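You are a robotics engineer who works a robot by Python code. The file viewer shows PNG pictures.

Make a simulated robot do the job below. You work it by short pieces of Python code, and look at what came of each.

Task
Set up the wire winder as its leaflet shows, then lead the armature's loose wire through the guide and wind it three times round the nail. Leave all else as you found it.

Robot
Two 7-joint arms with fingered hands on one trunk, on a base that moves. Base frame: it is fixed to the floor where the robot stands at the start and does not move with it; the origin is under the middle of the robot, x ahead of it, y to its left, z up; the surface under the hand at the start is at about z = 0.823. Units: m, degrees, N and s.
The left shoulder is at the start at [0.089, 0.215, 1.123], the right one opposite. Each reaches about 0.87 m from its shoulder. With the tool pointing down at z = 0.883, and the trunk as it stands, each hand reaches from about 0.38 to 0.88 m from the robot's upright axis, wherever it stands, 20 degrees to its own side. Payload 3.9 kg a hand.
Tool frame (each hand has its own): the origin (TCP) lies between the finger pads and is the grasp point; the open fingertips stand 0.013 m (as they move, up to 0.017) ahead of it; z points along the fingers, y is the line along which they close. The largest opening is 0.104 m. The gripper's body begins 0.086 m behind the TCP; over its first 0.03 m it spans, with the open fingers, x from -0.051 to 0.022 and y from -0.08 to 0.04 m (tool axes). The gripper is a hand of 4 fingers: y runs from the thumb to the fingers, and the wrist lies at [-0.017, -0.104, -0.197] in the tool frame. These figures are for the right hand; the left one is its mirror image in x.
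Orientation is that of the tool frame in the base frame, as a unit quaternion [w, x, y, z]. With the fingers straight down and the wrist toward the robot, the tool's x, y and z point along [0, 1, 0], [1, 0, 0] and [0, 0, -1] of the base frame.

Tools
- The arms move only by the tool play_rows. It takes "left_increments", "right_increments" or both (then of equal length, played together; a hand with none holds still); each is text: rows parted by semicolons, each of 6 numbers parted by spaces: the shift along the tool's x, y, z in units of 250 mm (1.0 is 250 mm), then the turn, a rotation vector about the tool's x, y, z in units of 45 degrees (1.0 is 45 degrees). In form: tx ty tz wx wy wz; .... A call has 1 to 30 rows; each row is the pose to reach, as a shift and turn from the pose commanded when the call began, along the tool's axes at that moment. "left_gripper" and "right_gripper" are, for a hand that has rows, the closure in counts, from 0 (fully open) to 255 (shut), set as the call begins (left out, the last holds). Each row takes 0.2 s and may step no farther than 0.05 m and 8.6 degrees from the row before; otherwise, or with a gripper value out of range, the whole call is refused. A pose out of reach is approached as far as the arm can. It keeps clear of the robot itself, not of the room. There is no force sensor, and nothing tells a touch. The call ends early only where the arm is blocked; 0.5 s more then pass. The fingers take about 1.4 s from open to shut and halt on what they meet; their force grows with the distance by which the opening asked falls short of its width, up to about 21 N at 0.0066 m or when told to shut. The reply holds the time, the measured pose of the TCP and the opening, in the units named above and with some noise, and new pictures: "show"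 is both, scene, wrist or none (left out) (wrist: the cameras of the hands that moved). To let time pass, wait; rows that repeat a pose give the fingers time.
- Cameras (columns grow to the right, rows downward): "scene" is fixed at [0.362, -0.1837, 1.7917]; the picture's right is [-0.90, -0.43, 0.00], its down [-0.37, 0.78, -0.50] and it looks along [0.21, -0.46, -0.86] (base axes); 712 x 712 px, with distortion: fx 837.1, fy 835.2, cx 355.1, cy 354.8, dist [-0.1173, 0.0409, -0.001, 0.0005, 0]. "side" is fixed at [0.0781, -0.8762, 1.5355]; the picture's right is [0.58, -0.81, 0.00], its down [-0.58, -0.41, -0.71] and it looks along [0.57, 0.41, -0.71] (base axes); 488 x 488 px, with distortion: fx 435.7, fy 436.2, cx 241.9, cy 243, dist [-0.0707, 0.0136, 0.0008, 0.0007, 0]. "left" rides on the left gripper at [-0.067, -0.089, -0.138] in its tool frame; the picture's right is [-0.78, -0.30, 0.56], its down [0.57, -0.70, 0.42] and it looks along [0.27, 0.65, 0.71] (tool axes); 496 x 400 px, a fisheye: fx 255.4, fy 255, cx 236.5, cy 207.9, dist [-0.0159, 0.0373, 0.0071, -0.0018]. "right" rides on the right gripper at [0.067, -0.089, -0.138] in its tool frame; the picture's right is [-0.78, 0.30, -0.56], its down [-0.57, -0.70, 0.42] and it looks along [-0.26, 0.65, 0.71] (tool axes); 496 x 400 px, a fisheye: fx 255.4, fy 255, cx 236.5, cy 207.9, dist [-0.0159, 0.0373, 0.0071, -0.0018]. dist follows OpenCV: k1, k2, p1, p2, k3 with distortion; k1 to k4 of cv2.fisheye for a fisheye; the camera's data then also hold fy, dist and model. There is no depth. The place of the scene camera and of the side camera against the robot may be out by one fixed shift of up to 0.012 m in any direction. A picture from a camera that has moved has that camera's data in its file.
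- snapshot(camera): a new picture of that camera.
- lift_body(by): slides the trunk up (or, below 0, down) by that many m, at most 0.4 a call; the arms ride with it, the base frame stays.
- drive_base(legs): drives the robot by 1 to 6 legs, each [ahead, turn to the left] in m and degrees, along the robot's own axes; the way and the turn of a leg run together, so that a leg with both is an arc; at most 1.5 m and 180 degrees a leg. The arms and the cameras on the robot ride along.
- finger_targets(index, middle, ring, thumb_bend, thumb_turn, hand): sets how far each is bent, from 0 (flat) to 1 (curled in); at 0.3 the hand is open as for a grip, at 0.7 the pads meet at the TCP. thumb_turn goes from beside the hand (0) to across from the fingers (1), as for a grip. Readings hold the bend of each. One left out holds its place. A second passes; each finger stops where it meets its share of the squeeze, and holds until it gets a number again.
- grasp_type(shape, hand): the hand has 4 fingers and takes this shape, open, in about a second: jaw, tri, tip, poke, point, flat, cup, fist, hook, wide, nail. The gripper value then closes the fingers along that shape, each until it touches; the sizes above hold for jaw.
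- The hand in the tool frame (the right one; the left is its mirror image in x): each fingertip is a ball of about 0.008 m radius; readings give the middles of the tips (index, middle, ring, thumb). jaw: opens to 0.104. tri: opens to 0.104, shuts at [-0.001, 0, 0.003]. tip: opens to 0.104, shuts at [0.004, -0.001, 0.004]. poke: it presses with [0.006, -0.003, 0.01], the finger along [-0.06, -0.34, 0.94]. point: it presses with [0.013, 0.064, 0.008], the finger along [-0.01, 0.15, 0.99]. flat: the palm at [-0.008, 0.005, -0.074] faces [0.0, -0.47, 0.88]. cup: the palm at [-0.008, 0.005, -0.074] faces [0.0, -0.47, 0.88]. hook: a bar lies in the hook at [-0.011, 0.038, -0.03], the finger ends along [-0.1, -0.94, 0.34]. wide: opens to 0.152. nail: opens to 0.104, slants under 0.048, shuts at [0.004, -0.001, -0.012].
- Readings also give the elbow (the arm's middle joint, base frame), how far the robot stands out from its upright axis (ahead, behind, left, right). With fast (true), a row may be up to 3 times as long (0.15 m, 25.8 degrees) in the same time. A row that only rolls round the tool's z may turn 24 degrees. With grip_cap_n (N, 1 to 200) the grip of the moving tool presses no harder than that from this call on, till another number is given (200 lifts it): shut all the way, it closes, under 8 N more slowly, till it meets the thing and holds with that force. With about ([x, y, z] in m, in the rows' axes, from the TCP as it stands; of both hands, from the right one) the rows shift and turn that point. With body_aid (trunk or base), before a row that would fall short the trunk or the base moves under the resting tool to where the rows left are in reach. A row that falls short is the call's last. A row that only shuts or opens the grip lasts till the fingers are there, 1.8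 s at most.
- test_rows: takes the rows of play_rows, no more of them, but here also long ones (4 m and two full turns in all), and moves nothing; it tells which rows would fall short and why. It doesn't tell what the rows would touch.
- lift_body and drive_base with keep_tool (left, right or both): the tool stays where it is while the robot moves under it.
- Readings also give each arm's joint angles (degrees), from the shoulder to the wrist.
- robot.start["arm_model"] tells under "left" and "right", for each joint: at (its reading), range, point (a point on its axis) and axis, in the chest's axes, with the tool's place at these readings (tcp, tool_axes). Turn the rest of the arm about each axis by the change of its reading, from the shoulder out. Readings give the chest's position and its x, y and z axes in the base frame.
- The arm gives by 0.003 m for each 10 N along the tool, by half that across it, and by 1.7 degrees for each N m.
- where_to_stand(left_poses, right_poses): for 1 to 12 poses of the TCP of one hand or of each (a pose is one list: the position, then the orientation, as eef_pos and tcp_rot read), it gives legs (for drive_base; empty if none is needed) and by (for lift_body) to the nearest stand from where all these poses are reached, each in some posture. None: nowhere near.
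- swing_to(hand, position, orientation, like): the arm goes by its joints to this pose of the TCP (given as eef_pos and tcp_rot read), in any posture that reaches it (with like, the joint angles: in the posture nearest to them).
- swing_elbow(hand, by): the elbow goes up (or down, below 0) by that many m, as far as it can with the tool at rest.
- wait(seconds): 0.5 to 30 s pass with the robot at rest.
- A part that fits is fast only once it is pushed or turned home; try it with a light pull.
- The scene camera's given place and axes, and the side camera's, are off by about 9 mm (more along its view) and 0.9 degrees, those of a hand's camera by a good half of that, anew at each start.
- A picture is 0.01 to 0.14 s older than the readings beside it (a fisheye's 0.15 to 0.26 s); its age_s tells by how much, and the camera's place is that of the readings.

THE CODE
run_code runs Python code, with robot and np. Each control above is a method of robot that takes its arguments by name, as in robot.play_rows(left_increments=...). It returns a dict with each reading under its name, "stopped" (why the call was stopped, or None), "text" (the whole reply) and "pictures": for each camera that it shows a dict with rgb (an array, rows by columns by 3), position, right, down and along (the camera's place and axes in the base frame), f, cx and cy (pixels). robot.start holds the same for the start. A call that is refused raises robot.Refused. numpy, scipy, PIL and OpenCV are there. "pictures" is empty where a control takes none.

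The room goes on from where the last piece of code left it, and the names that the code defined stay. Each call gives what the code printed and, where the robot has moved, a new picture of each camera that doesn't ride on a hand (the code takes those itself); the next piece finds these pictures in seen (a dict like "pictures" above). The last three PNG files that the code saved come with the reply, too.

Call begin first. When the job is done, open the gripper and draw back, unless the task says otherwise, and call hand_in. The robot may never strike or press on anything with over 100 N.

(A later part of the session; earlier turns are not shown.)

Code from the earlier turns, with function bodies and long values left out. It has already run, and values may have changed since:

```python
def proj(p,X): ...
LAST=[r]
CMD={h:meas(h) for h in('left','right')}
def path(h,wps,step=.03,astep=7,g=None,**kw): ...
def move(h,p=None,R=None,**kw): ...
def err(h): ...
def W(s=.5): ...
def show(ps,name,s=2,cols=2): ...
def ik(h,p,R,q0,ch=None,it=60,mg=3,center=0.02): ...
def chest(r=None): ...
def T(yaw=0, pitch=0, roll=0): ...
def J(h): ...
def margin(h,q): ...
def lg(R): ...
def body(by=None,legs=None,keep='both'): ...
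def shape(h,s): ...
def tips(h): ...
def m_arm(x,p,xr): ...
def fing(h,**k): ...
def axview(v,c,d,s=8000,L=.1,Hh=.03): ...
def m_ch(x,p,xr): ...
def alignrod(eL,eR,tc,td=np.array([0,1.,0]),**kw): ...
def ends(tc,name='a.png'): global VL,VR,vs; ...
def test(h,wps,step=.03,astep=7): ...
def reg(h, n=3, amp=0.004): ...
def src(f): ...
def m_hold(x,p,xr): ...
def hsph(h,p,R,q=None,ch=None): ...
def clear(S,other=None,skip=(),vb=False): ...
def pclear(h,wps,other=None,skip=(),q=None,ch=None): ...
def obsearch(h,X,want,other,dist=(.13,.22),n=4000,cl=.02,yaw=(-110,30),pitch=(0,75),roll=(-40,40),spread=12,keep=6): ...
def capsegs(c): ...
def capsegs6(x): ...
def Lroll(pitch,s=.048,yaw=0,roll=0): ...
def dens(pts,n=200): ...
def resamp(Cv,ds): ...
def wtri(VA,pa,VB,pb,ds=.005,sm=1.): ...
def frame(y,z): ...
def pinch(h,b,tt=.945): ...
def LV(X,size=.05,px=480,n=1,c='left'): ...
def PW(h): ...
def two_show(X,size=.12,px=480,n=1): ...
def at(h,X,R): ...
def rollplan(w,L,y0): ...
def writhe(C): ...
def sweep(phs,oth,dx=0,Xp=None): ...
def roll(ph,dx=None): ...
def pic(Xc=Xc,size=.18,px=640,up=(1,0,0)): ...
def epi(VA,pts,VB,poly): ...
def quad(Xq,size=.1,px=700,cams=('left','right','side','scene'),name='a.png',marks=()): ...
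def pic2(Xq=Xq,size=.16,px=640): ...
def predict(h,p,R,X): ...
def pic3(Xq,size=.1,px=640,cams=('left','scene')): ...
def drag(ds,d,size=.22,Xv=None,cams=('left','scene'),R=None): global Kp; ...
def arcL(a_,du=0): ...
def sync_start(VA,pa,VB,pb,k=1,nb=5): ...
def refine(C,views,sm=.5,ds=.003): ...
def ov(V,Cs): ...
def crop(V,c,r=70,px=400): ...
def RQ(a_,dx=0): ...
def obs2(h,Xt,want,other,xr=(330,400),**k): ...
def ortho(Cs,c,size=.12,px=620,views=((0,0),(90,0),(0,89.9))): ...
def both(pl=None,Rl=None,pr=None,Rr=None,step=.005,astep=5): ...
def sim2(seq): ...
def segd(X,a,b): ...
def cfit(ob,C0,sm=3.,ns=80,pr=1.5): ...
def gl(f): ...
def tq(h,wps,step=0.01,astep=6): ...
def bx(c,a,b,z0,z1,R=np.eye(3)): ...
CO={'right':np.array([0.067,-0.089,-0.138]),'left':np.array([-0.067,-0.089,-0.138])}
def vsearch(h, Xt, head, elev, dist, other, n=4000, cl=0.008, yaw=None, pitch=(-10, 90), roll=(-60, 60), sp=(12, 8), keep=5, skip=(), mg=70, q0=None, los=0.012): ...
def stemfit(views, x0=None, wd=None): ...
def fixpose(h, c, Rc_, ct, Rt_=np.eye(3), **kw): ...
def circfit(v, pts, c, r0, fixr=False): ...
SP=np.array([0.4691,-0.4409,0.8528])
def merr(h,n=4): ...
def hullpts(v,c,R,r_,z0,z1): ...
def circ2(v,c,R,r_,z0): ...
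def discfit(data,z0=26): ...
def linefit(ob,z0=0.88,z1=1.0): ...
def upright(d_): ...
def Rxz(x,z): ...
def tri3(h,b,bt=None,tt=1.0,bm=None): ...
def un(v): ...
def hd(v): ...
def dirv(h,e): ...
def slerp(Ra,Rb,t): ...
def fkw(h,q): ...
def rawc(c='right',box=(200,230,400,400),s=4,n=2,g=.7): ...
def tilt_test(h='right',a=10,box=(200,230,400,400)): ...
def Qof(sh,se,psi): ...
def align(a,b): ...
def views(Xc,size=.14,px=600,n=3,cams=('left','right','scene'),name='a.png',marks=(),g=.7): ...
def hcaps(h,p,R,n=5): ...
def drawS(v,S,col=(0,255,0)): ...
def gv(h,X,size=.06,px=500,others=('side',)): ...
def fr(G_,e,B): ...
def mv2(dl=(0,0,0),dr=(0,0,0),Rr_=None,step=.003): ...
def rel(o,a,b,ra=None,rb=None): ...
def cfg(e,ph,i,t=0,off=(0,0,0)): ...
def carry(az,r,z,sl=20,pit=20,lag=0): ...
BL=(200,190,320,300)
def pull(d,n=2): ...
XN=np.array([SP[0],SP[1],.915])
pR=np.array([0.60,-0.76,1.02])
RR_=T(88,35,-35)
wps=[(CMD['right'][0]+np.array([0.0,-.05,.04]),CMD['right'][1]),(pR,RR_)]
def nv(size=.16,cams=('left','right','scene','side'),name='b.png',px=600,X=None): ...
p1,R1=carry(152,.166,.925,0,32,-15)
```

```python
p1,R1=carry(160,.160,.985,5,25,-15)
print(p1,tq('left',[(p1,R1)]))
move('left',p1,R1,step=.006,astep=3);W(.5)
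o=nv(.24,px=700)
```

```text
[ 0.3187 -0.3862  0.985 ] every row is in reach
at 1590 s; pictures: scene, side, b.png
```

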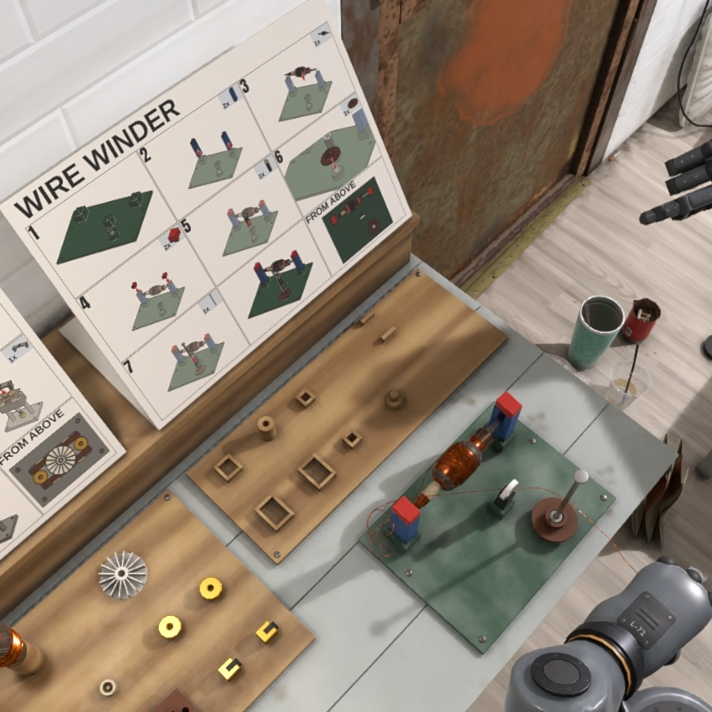

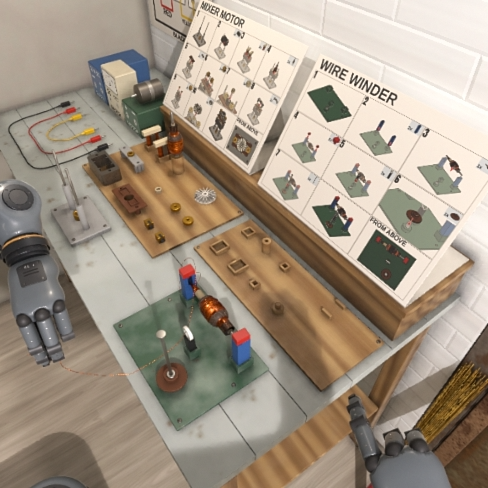

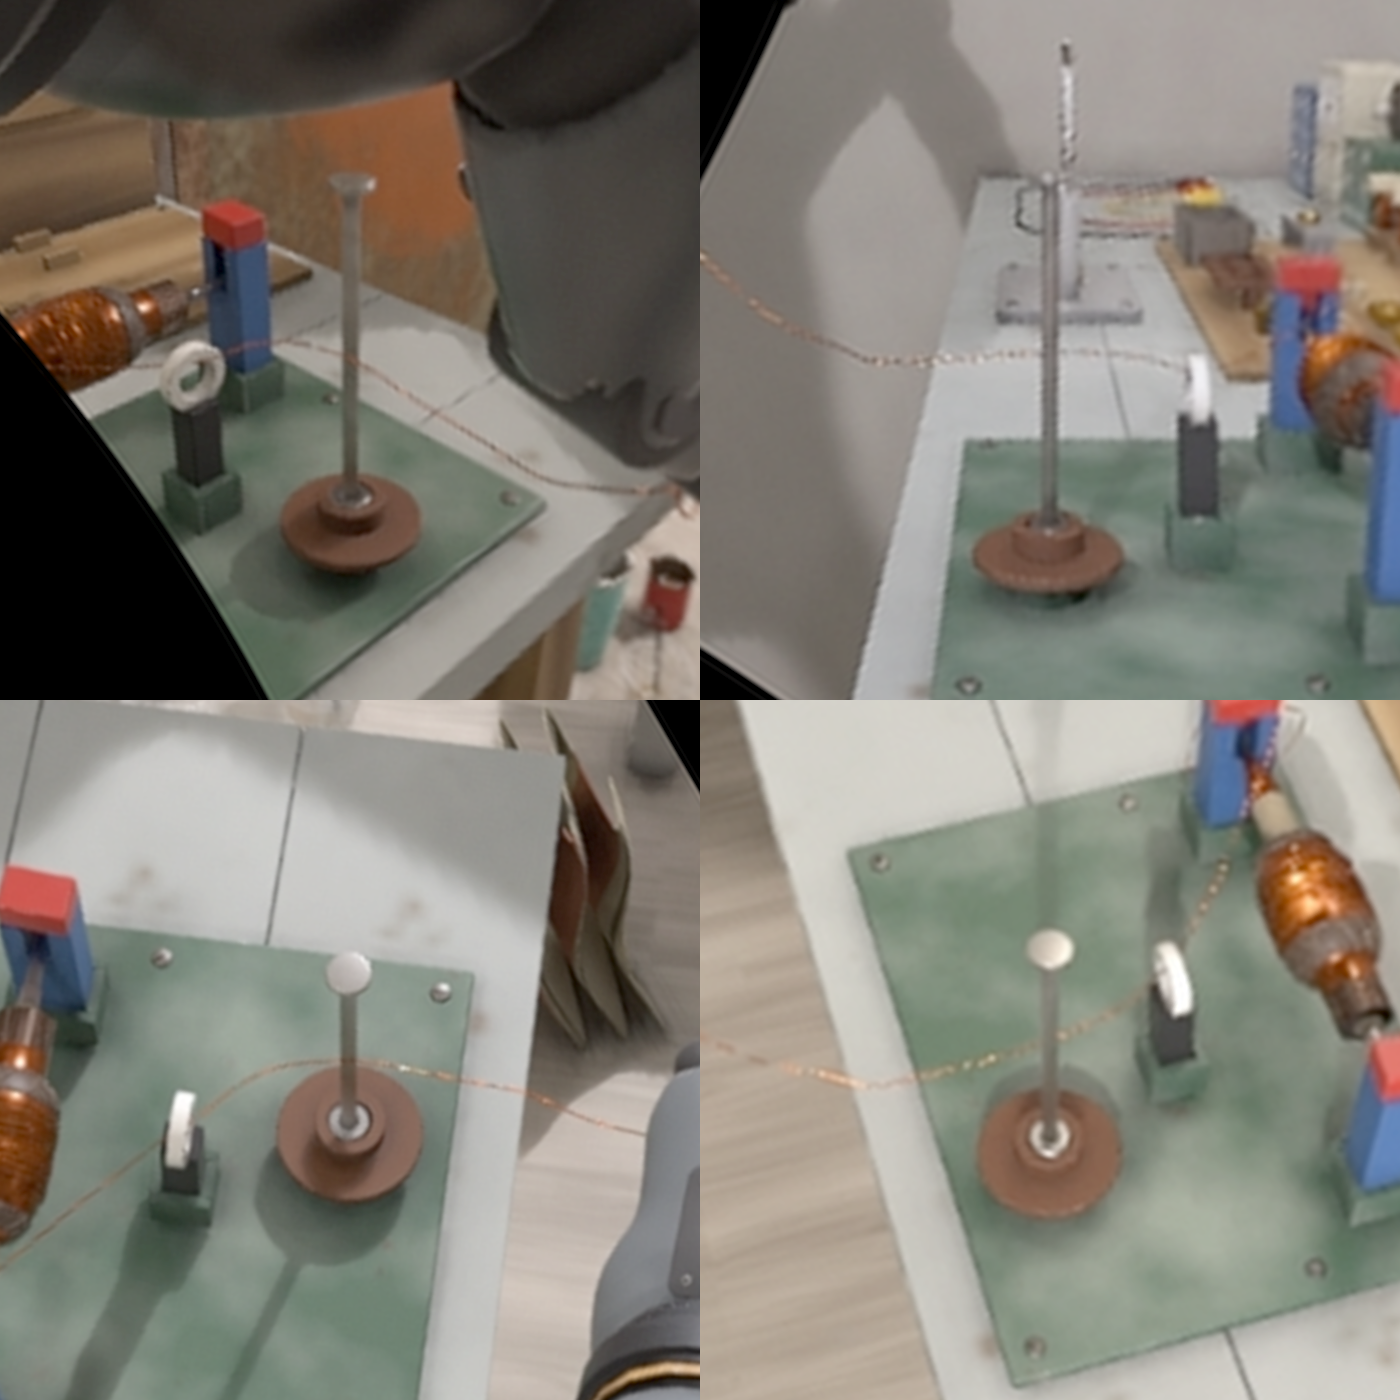

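```python
body(by=.06)
def cw(a0,a1,r0_,r1_,z0,z1,sl=(5,5),pit=(25,10),lag=(-15,-15)):
    n=max(1,int(abs(a1-a0)/4));o=[]
    for t in np.linspace(0,1,n+1)[1:]:
        f=lambda x:x[0]+(x[1]-x[0])*t
        o.append(carry(f((a0,a1)),f((r0_,r1_)),f((z0,z1)),f(sl),f(pit),f(lag)))
    return o
wps=cw(160,220,.160,.156,.985,.99,(5,8),(25,10))
t_=tq('left',wps,.02);print(t_,pclear('left',wps,hsph('right',*CMD['right'],np.array(J('right')))))
if 'every' in t_:
    path('left',wps,step=.012,astep=5);W(.5)
    o=nv(.24,px=700);print(J('left'))
```

```text
None [-0.0214 -0.399   1.2671] (array([-0.5, -0. , -2.2]), array([-0.21, -0.01, -0.06])) (array([1.5, 3.1, 0.1]), array([-0.09,  0.31, -0.07])) [75.9, 75.3, -114.5, 128.0, 0.5, 21.7, 57.2] [25.5, 67.7, -40.0, 62.7, -13.7, 64.3, 43.8]
every row is in reach (np.float64(0.105), 'nail', 'margin', 5, 'err', np.float64(0.0), array([ 49.,  31., -82., 130.,   8., -74.,  79.]))
[59.4, 34.0, -89.4, 130.1, 9.7, -70.8, 88.6]
at 1596 s; pictures: scene, side, b.png
```

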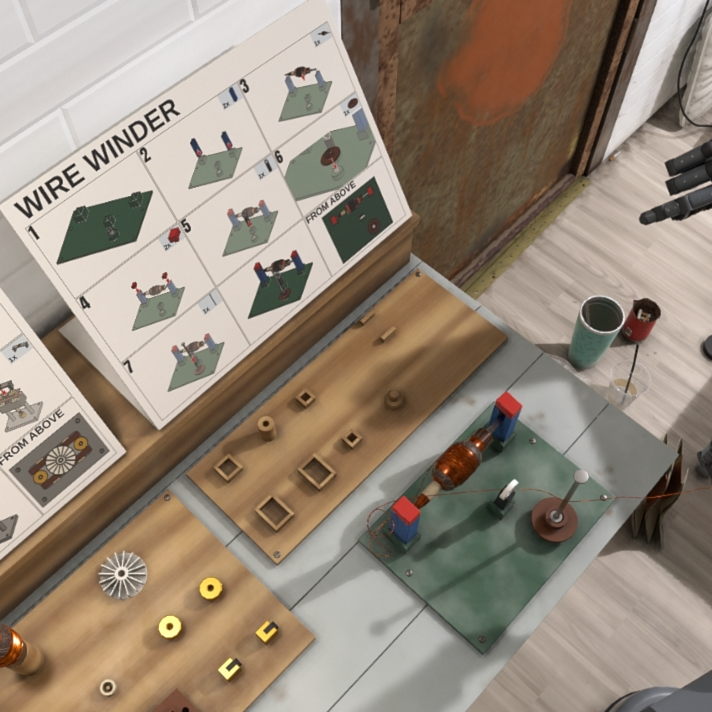

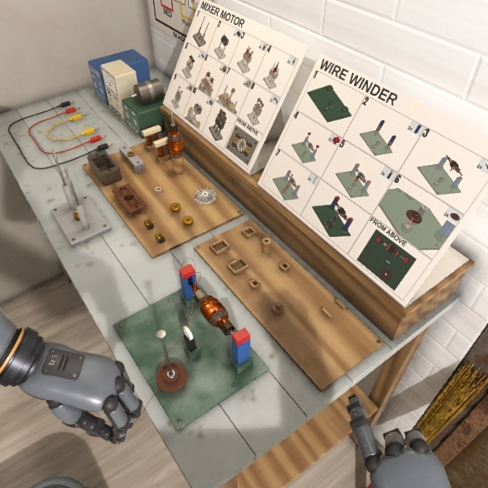

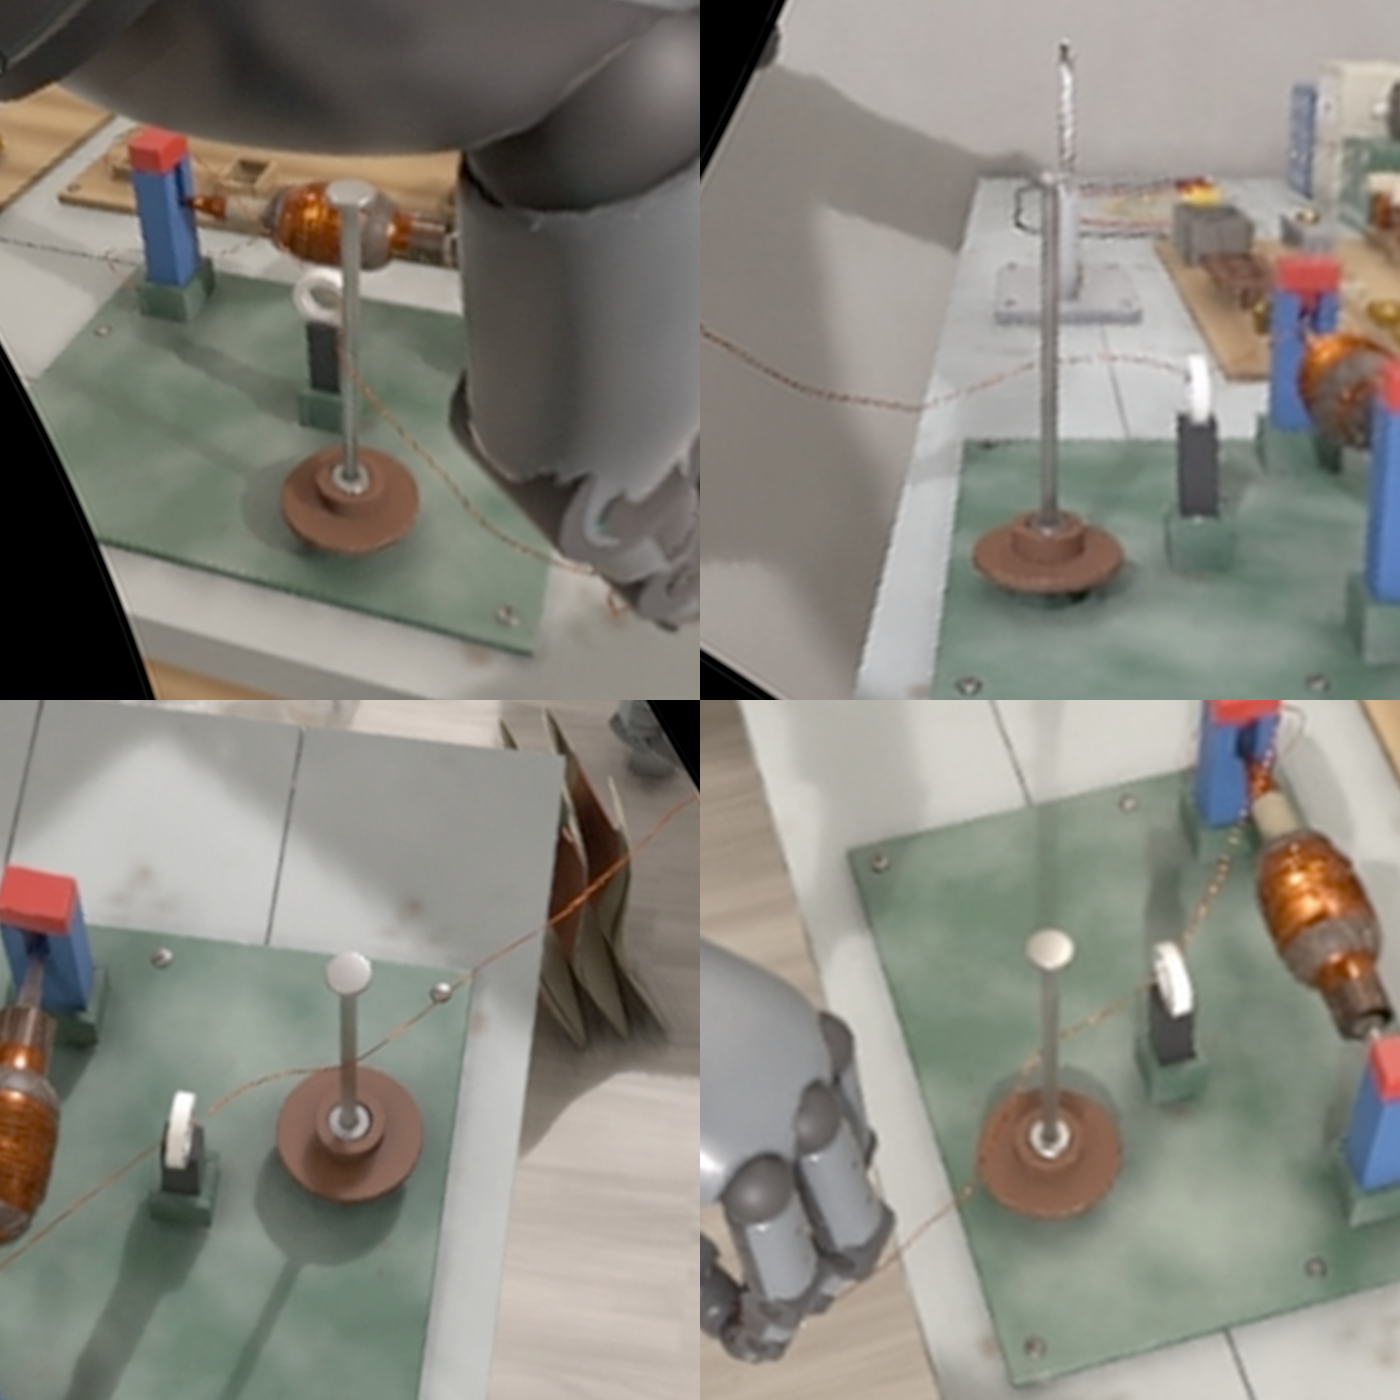

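```python
wps=cw(220,280,.156,.132,.99,1.02,(8,20),(10,5),(-15,-5))
t_=tq('left',wps,.02);print(t_,pclear('left',wps,hsph('right',*CMD['right'],np.array(J('right')))))
if 'every' in t_:
    path('left',wps,step=.012,astep=5);W(.5)
    o=nv(.24,px=700);print(J('left'))
```

```text
every row is in reach (np.float64(0.094), 'nail', 'margin', 16, 'err', np.float64(0.0), array([ 51.,   9., -68., 101.,   5., -95., 106.]))
[59.8, 13.7, -74.4, 102.2, 14.1, -93.3, 115.8]
at 1600 s; pictures: scene, side, b.png
```

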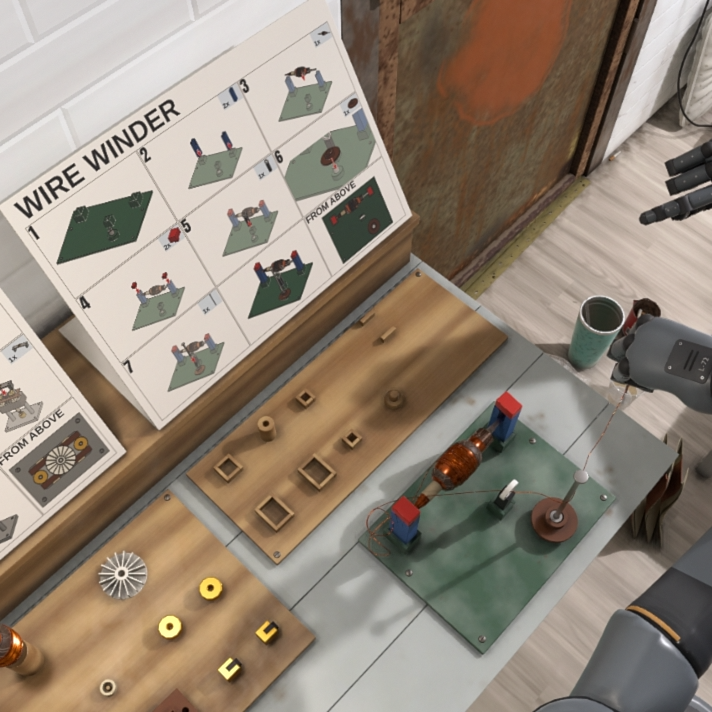

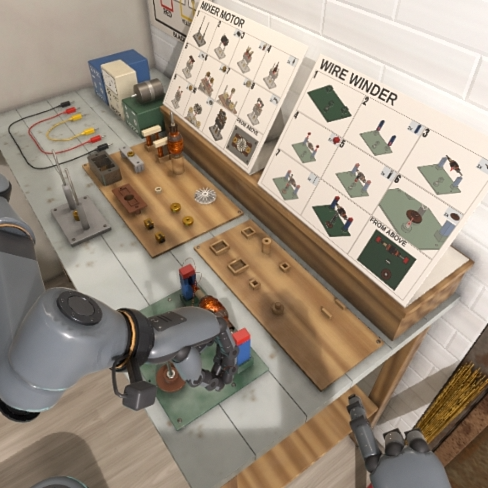

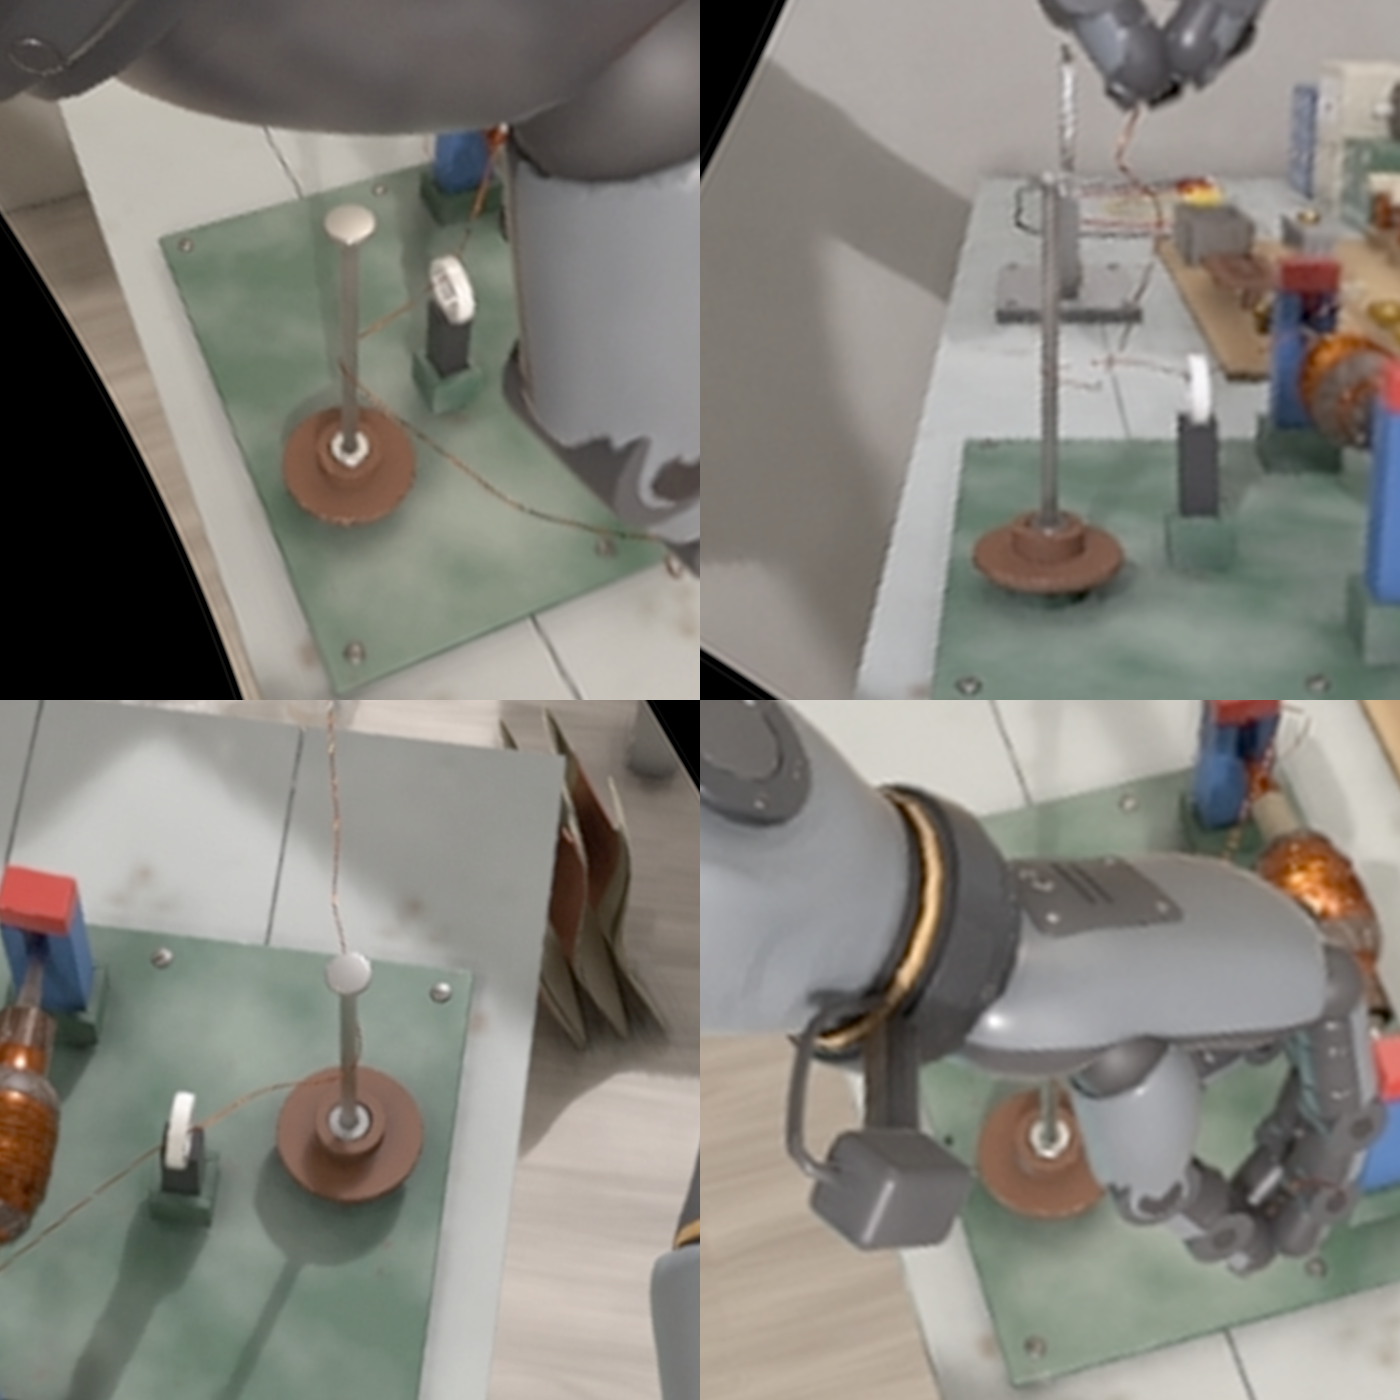

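```python
def pol(X):
    d=np.array(X)[:2]-np.array(SP[:2]);return (round(np.degrees(np.arctan2(d[1],d[0]))%360),round(np.hypot(*d)*1e3),round(float(X[2]),4))
r=epi(o[0],[(380,408),(415,435),(450,460),(515,510),(600,530),(655,540)],o[2],[(357,375),(357,330),(350,270),(337,215),(336,130),(331,0)])
print([pol(x[0]) for x in r if len(x)])
def zn(v,uv):
    zs=np.linspace(.85,.98,261);P_=np.c_[np.full(261,SP[0]),np.full(261,SP[1]),zs];u=np.array(proj(v,P_));return zs[np.argmin(np.linalg.norm(u-np.array(uv),axis=1))]
print(zn(o[0],(350,345)),zn(o[0],(350,375)),zn(o[1],(350,368)),zn(o[2],(350,378)))
```

```text
(380, 408) [((354, 295), [0.4707, -0.4639, 0.9099])]
(415, 435) [((345, 250), [0.4761, -0.4795, 0.9128])]
(450, 460) [((336, 208), [0.4813, -0.4937, 0.916])]
(515, 510) [((338, 108), [0.4849, -0.5238, 0.9336])]
(600, 530) [((332, 5), [0.49, -0.5478, 0.9622])]
(655, 540) []
[(274, 23, 0.9099), (280, 39, 0.9128), (283, 54, 0.916), (281, 84, 0.9336), (281, 109, 0.9622)]
0.9175 0.9 0.9085 0.891
at 1600 s; pictures: none, as the robot has not moved
```

```python
wps=cw(280,350,.132,.122,1.02,1.025,(20,12),(5,0),(-5,35))
t_=tq('left',wps,.02);print(t_,pclear('left',wps,hsph('right',*CMD['right'],np.array(J('right')))))
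if 'every' in t_:
    path('left',wps,step=.012,astep=5);W(.5)
    o=nv(.26,px=700,X=XN+np.array([.03,0,.035]));print(J('left'))
    show([rawc('left',BL,5,2)],'a.png',1,1)
```

```text
every row is in reach (np.float64(0.073), 'postR', 'margin', 16, 'err', np.float64(0.0), array([ 77.,  23., -79.,  91.,  44., -98., 132.]))
[62.3, 14.1, -63.2, 86.4, 23.7, -105.5, 118.7]
at 1604 s; pictures: scene, side, b.png, a.png
```

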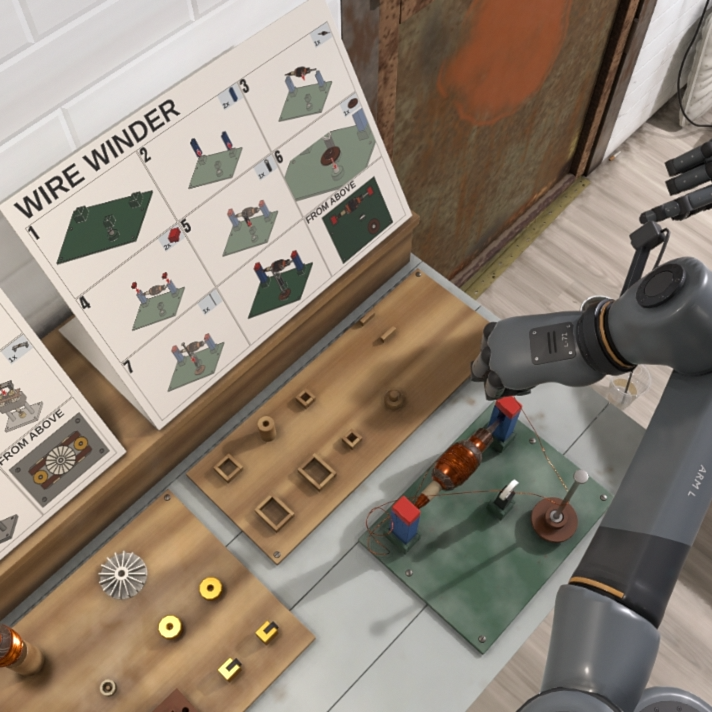

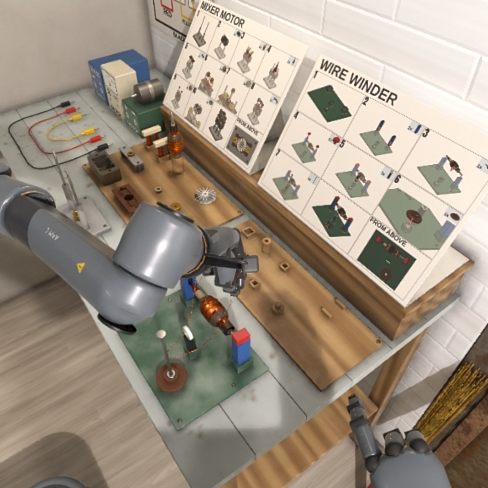

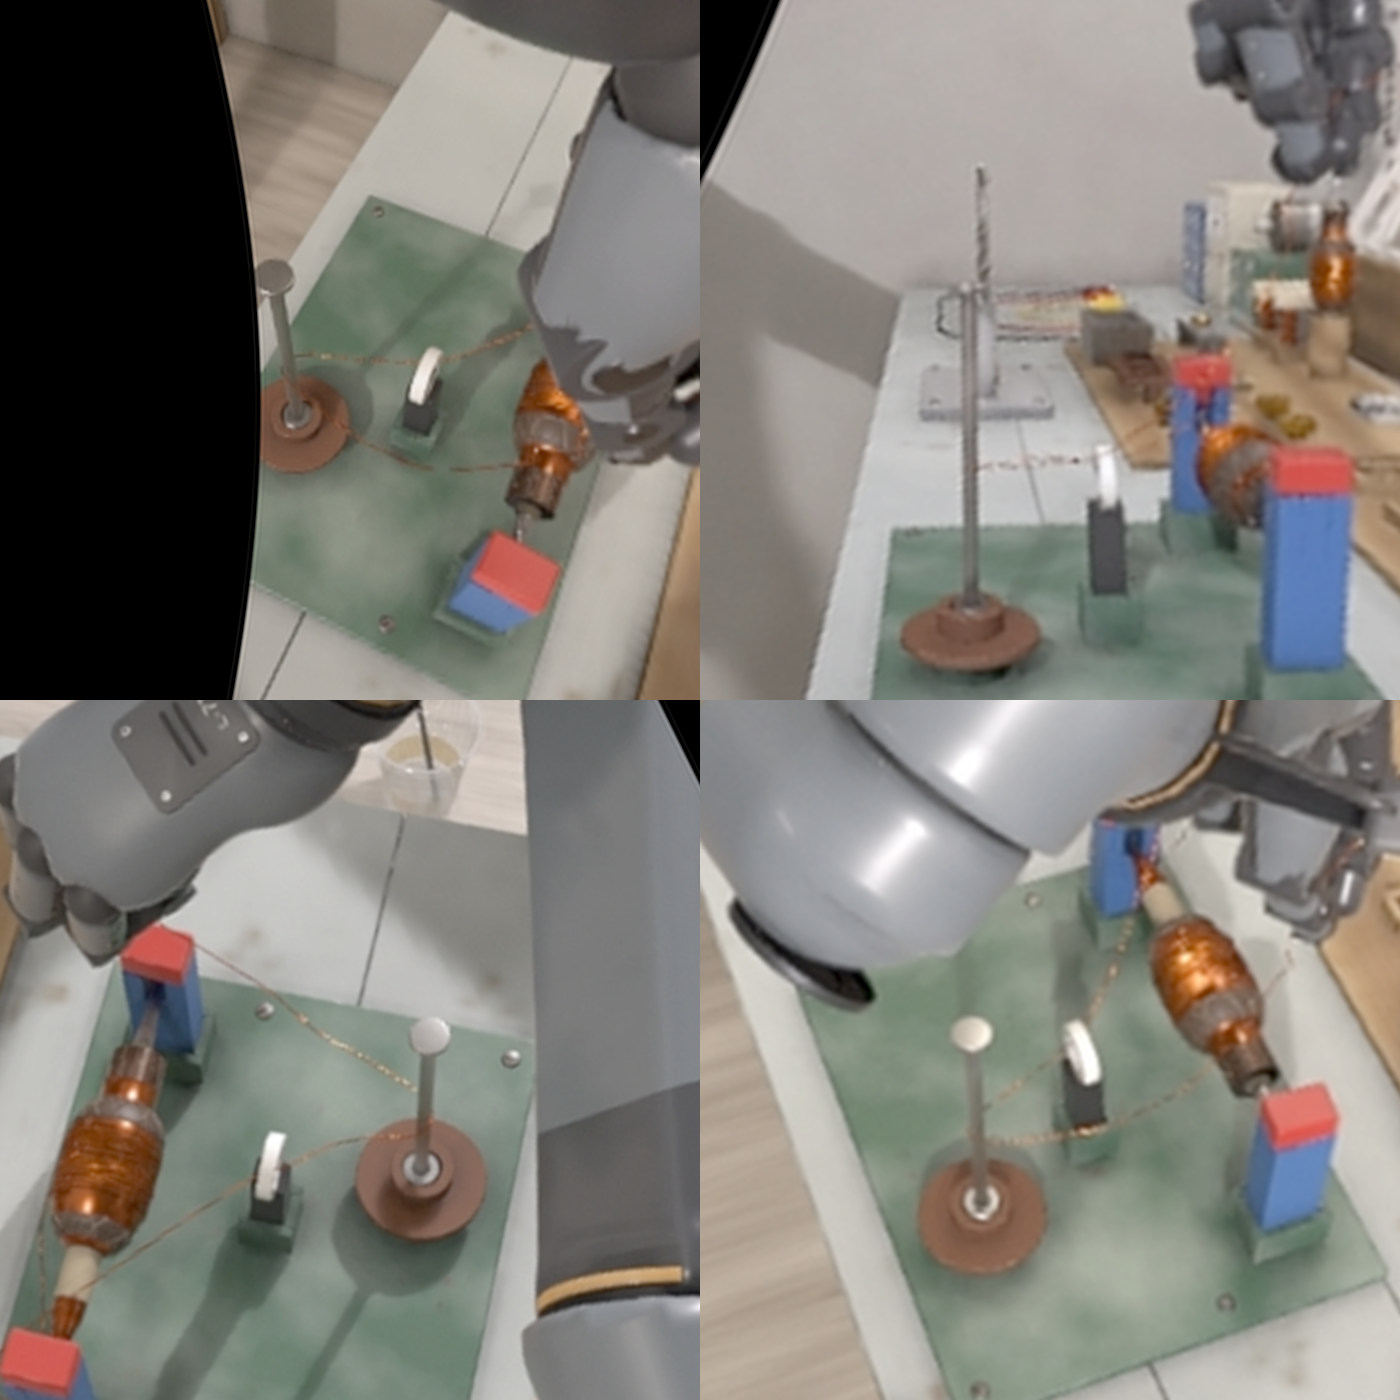

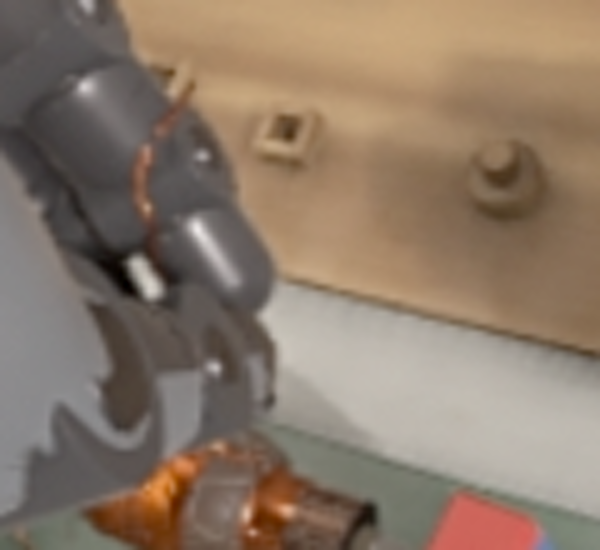

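```python
wps=cw(350,372,.122,.112,1.025,1.035,(12,5),(0,0),(35,55))+cw(372,425,.112,.107,1.035,1.035,(5,0),(0,0),(55,105))
t_=tq('left',wps,.02);print(t_,pclear('left',wps,hsph('right',*CMD['right'],np.array(J('right')))))
if 'every' in t_:
    path('left',wps,step=.01,astep=5);W(.5)
    o=nv(.26,px=700,X=XN+np.array([.02,0.02,.035]));print(J('left'))
    show([rawc('left',BL,5,2)],'a.png',1,1)
```

```text
every row is in reach (np.float64(0.08), 'postR', 'margin', 9, 'err', np.float64(0.0), array([ 100.,   44., -101.,  116.,   72.,  -92.,  144.]))
[68.9, 38.9, -72.4, 113.7, 49.3, -115.2, 131.3]
at 1609 s; pictures: scene, side, b.png, a.png
```

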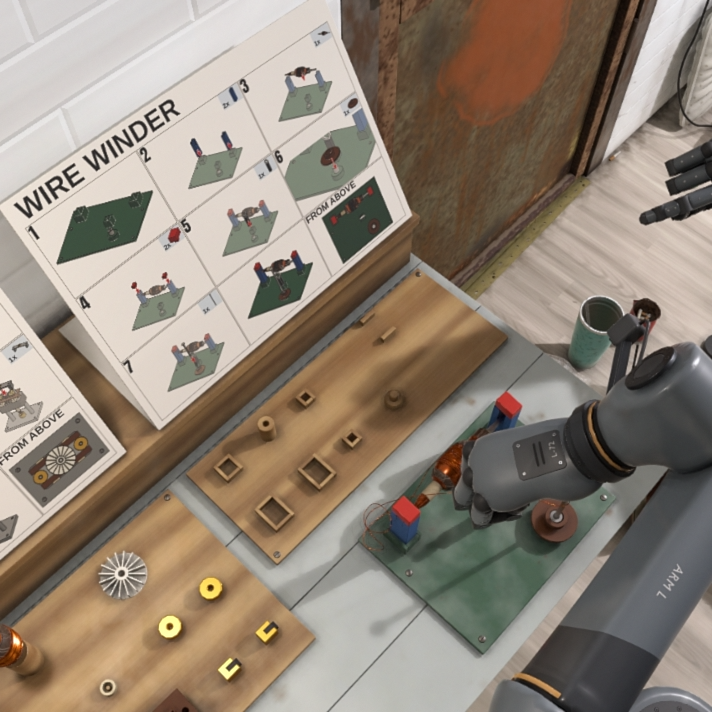

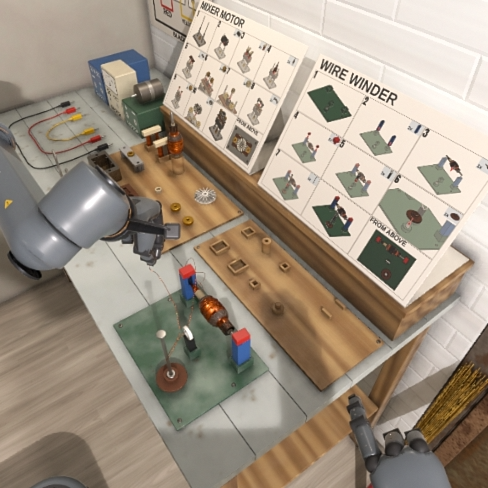

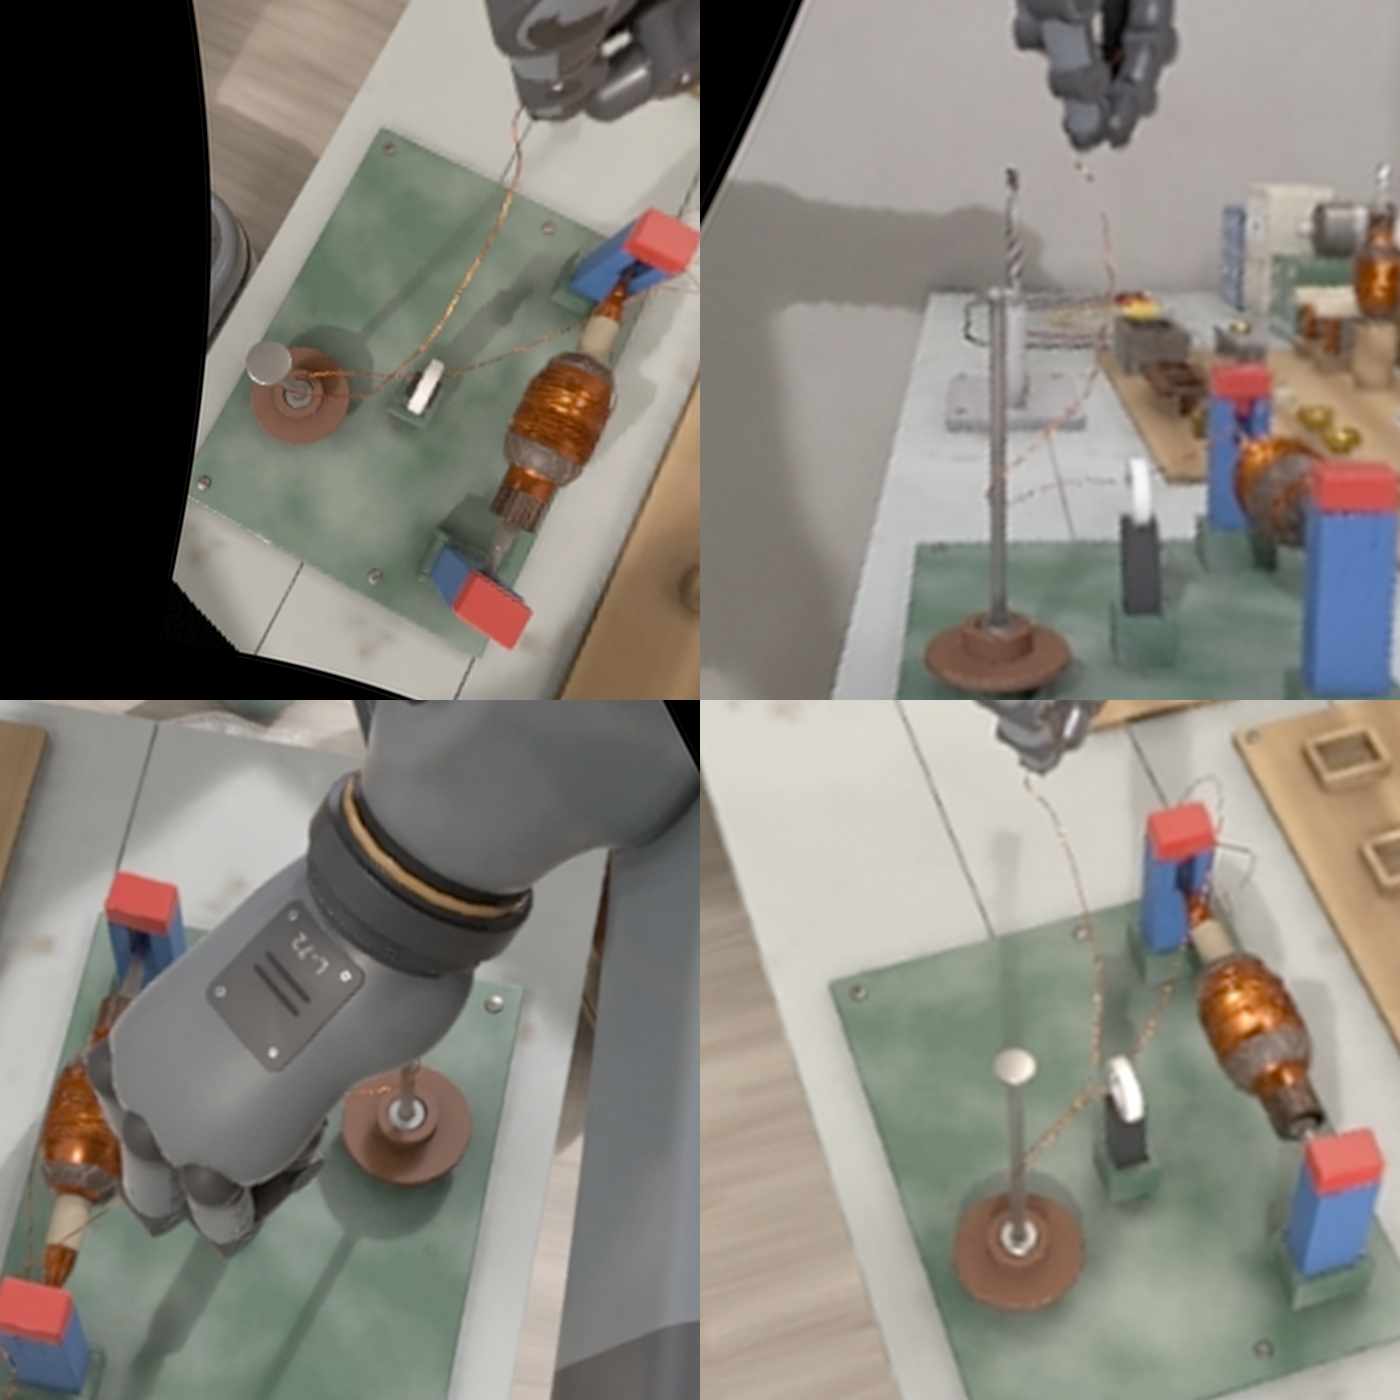

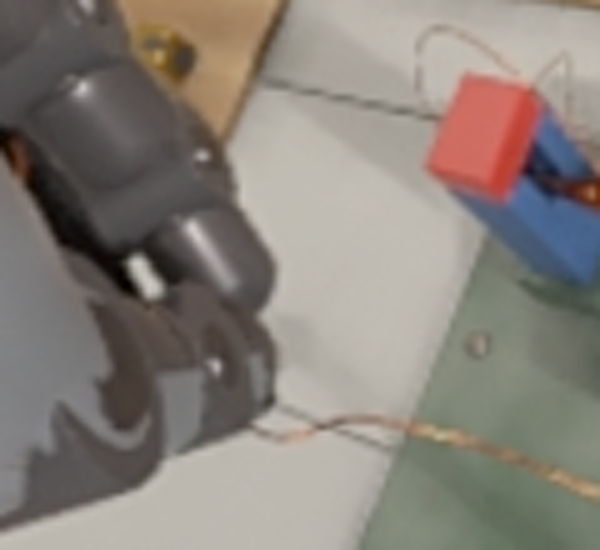

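```python
r=robot.swing_elbow(hand='left',by=.06);LAST[0]=r;print(r['stopped'],J('left'),err('left'))
def orb(a0,a1,r0_,r1_,z0,z1,y0,y1=None,pit=(0,0)):
    y1=y0 if y1 is None else y1
    n=max(1,int(abs(a1-a0)/4));o=[]
    for t in np.linspace(0,1,n+1)[1:]:
        f=lambda x:x[0]+(x[1]-x[0])*t
        az=np.radians(f((a0,a1)));r=f((r0_,r1_))
        o.append((np.array([SP[0]+r*np.cos(az),SP[1]+r*np.sin(az),f((z0,z1))]),T(f((y0,y1)),f(pit),0)))
    return o
print(np.degrees(np.linalg.norm(lg(CMD['left'][1]@T(50,0,0).T))))
for y1 in (30,10,-10):
    wps=orb(425,490,.107,.128,1.035,1.0,50,y1)
    print(y1,tq('left',wps,.02),pclear('left',wps,hsph('right',*CMD['right'],np.array(J('right')))))
    wps+=orb(490,560,.128,.122,1.0,1.0,y1,y1)
    print(y1,tq('left',wps[::2],.03),pclear('left',wps,hsph('right',*CMD['right'],np.array(J('right')))))
```

```text
None [79.9, 42.5, -82.4, 114.9, 58.9, -107.5, 137.2] (array([-0.1, -1.9, -1.9]), array([-0.  ,  0.  ,  0.08]))
2.2740955731217436e-14
30 every row is in reach (np.float64(0.094), 'nail', 'margin', 3, 'err', np.float64(0.0), array([  65.,   48.,  -85.,  141.,   39., -112.,  133.]))
30 every row is in reach (np.float64(0.071), 'nail', 'margin', 3, 'err', np.float64(0.002), array([ 109.,   19., -101.,  125.,   75.,  -90.,  159.]))
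10 every row is in reach (np.float64(0.094), 'nail', 'margin', 3, 'err', np.float64(0.0), array([  32.,   41.,  -64.,  141.,    9., -110.,   89.]))
10 every row is in reach (np.float64(0.067), 'nail', 'margin', 3, 'err', np.float64(0.0058), array([ 94.,  27., -99., 131.,  53., -94., 139.]))
-10 every row is in reach (np.float64(0.087), 'nail', 'margin', 3, 'err', np.float64(0.0), array([   9.,   26.,  -47.,  141.,   -2., -100.,   46.]))
-10 every row is in reach (np.float64(0.067), 'nail', 'margin', 3, 'err', np.float64(0.0), array([   2.,   -8.,  -60.,  120.,  -30., -101.,   38.]))
at 1610 s; pictures: scene, side
```

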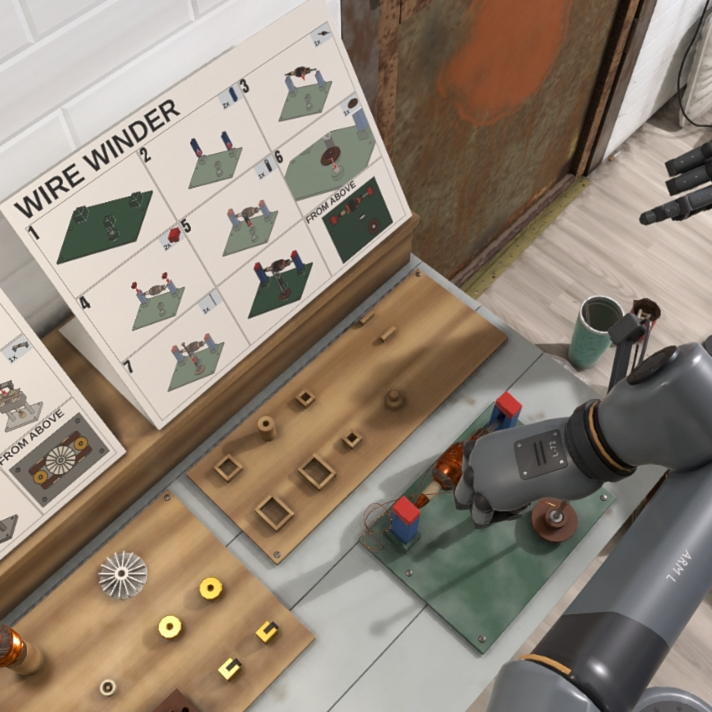

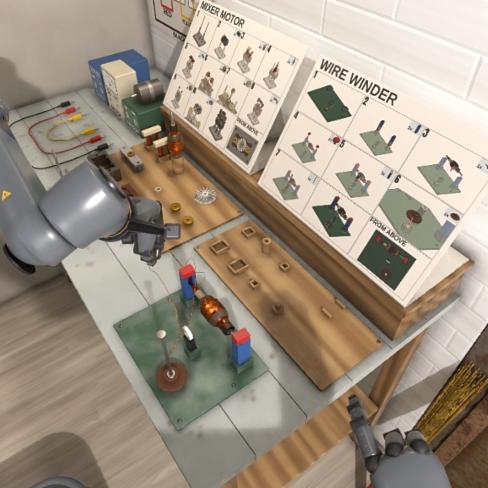

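```python
c_,C_=chest()
for du in(0,-.08):
  for yw,pt in((30,-10),(10,-10),(-10,-10),(-30,-10),(-50,-10),(-70,0),(10,-25),(-20,-25),(-50,-25)):
    q=np.array([85.,45,-95,115,30,-60,100]);ms=[]
    for az in list(range(60,421,30)):
        p_=np.array([SP[0]+.12*np.cos(np.radians(az)),SP[1]+.12*np.sin(np.radians(az)),1.0])
        q,e=ik('left',p_,T(yw,pt,0),q,(c_+np.array([du,0,0]),C_),it=50);ms.append(round(margin('left',q)) if e<1e-3 else -1)
    print(du,yw,pt,ms,np.round(q))
```

```text
0 30 -10 [29, 15, 6, 4, 10, 22, 30, 32, 33, 35, 35, 35, 29] [ 84.  51. -91. 115.  61. -82. 117.]
0 10 -10 [26, 13, 4, 3, 8, 19, 31, 35, 38, 40, 41, 41, 27] [ 77.  55. -86. 117.  55. -76.  96.]
0 -10 -10 [26, 13, 3, 3, 7, 17, 31, 39, 43, 46, 47, 40, 26] [ 71.  58. -80. 118.  54. -68.  73.]
0 -30 -10 [27, 13, 3, 3, 7, 17, 30, 43, 46, 51, 51, 41, 28] [ 66.  58. -73. 116.  60. -62.  48.]
0 -50 -10 [30, 16, 5, 3, 7, 17, 30, 44, 47, 50, 54, 44, 31] [ 63.  58. -68. 113.  70. -60.  21.]
0 -70 0 [5, 8, 14, 4, 11, 17, 27, 26, 10, 11, 20, 29, 34] [  93.   62. -113.   94.  -40.   28.  125.]
0 10 -25 [37, 22, 11, 7, 12, 24, 38, 39, 39, 40, 40, 41, 37] [ 81.  52. -85. 107.  77. -74.  84.]
0 -20 -25 [39, 23, 12, 8, 13, 25, 40, 41, 39, 42, 43, 43, 39] [ 78.  52. -81. 105.  78. -71.  52.]
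0 -50 -25 [41, 26, 14, 10, 15, 26, 42, 40, 37, 40, 43, 44, 41] [ 76.  50. -77. 103.  82. -70.  19.]
-0.08 30 -10 [36, 32, 21, 17, 22, 28, 31, 31, 27, 29, 37, 36, 35] [ 81.  43. -86.  96.  61. -80. 105.]
-0.08 10 -10 [45, 30, 18, 14, 19, 31, 35, 36, 33, 35, 44, 43, 42] [ 76.  47. -81.  98.  57. -73.  84.]
-0.08 -10 -10 [45, 29, 18, 13, 17, 29, 40, 40, 37, 39, 47, 50, 45] [ 71.  49. -76.  99.  58. -66.  61.]
-0.08 -30 -10 [46, 31, 19, 14, 17, 28, 44, 42, 39, 40, 48, 54, 47] [ 68.  49. -70.  97.  65. -62.  36.]
-0.08 -50 -10 [51, 34, 21, 15, 18, 29, 45, 43, 38, 38, 45, 53, 52] [ 66.  47. -65.  92.  75. -62.   8.]
-0.08 -70 0 [26, 35, 35, 23, 15, 16, 17, 18, 28, 36, 37, 50, 48] [ 79.  52. -91.  70. -49.  44. 124.]
-0.08 10 -25 [44, 41, 27, 22, 26, 38, 38, 33, 24, -1, 3, 7, 9] [  48.   -9.   -4.   70.   -5. -106.   30.]
-0.08 -20 -25 [50, 43, 29, 23, 27, 39, 42, 33, 22, -1, 24, 41, 41] [ 77.  40. -75.  82.  79. -74.  38.]
-0.08 -50 -25 [52, 45, 31, 25, 29, 41, 42, 31, -1, -1, -1, -1, -1] [  92.   -1. -137.    5.  161.  -78.  -31.]
at 1610 s; pictures: none, as the robot has not moved
```

```python
body(legs=[[-.06,0]])
wps=orb(425,485,.107,.128,1.035,1.0,50,40,(0,-8))
t_=tq('left',wps,.02);print(t_,pclear('left',wps,hsph('right',*CMD['right'],np.array(J('right')))))
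if 'every' in t_:
    path('left',wps,step=.01,astep=5);W(.5)
    o=nv(.26,px=700,X=XN+np.array([-.01,0.02,.035]));print(J('left'))
    show([rawc('left',(170,180,350,340),4,2)],'a.png',1,1)
```

```text
None [-0.0815 -0.3981  1.2674] (array([-0.2, -2.3, -1.7]), array([0.02, 0.11, 0.08])) (array([-0.1,  1.5, -0.4]), array([-0.3 , -0.05,  0.24])) [81.1, 38.4, -82.5, 101.1, 57.4, -102.6, 128.7] [41.5, 56.5, -48.3, 39.3, -15.8, 72.3, 43.8]
every row is in reach (np.float64(0.094), 'nail', 'margin', 15, 'err', np.float64(0.0), array([ 87.,  52., -94., 129.,  62., -91., 138.]))
[71.4, 50.1, -82.0, 127.4, 54.3, -100.4, 132.8]
at 1615 s; pictures: scene, side, b.png, a.png
```

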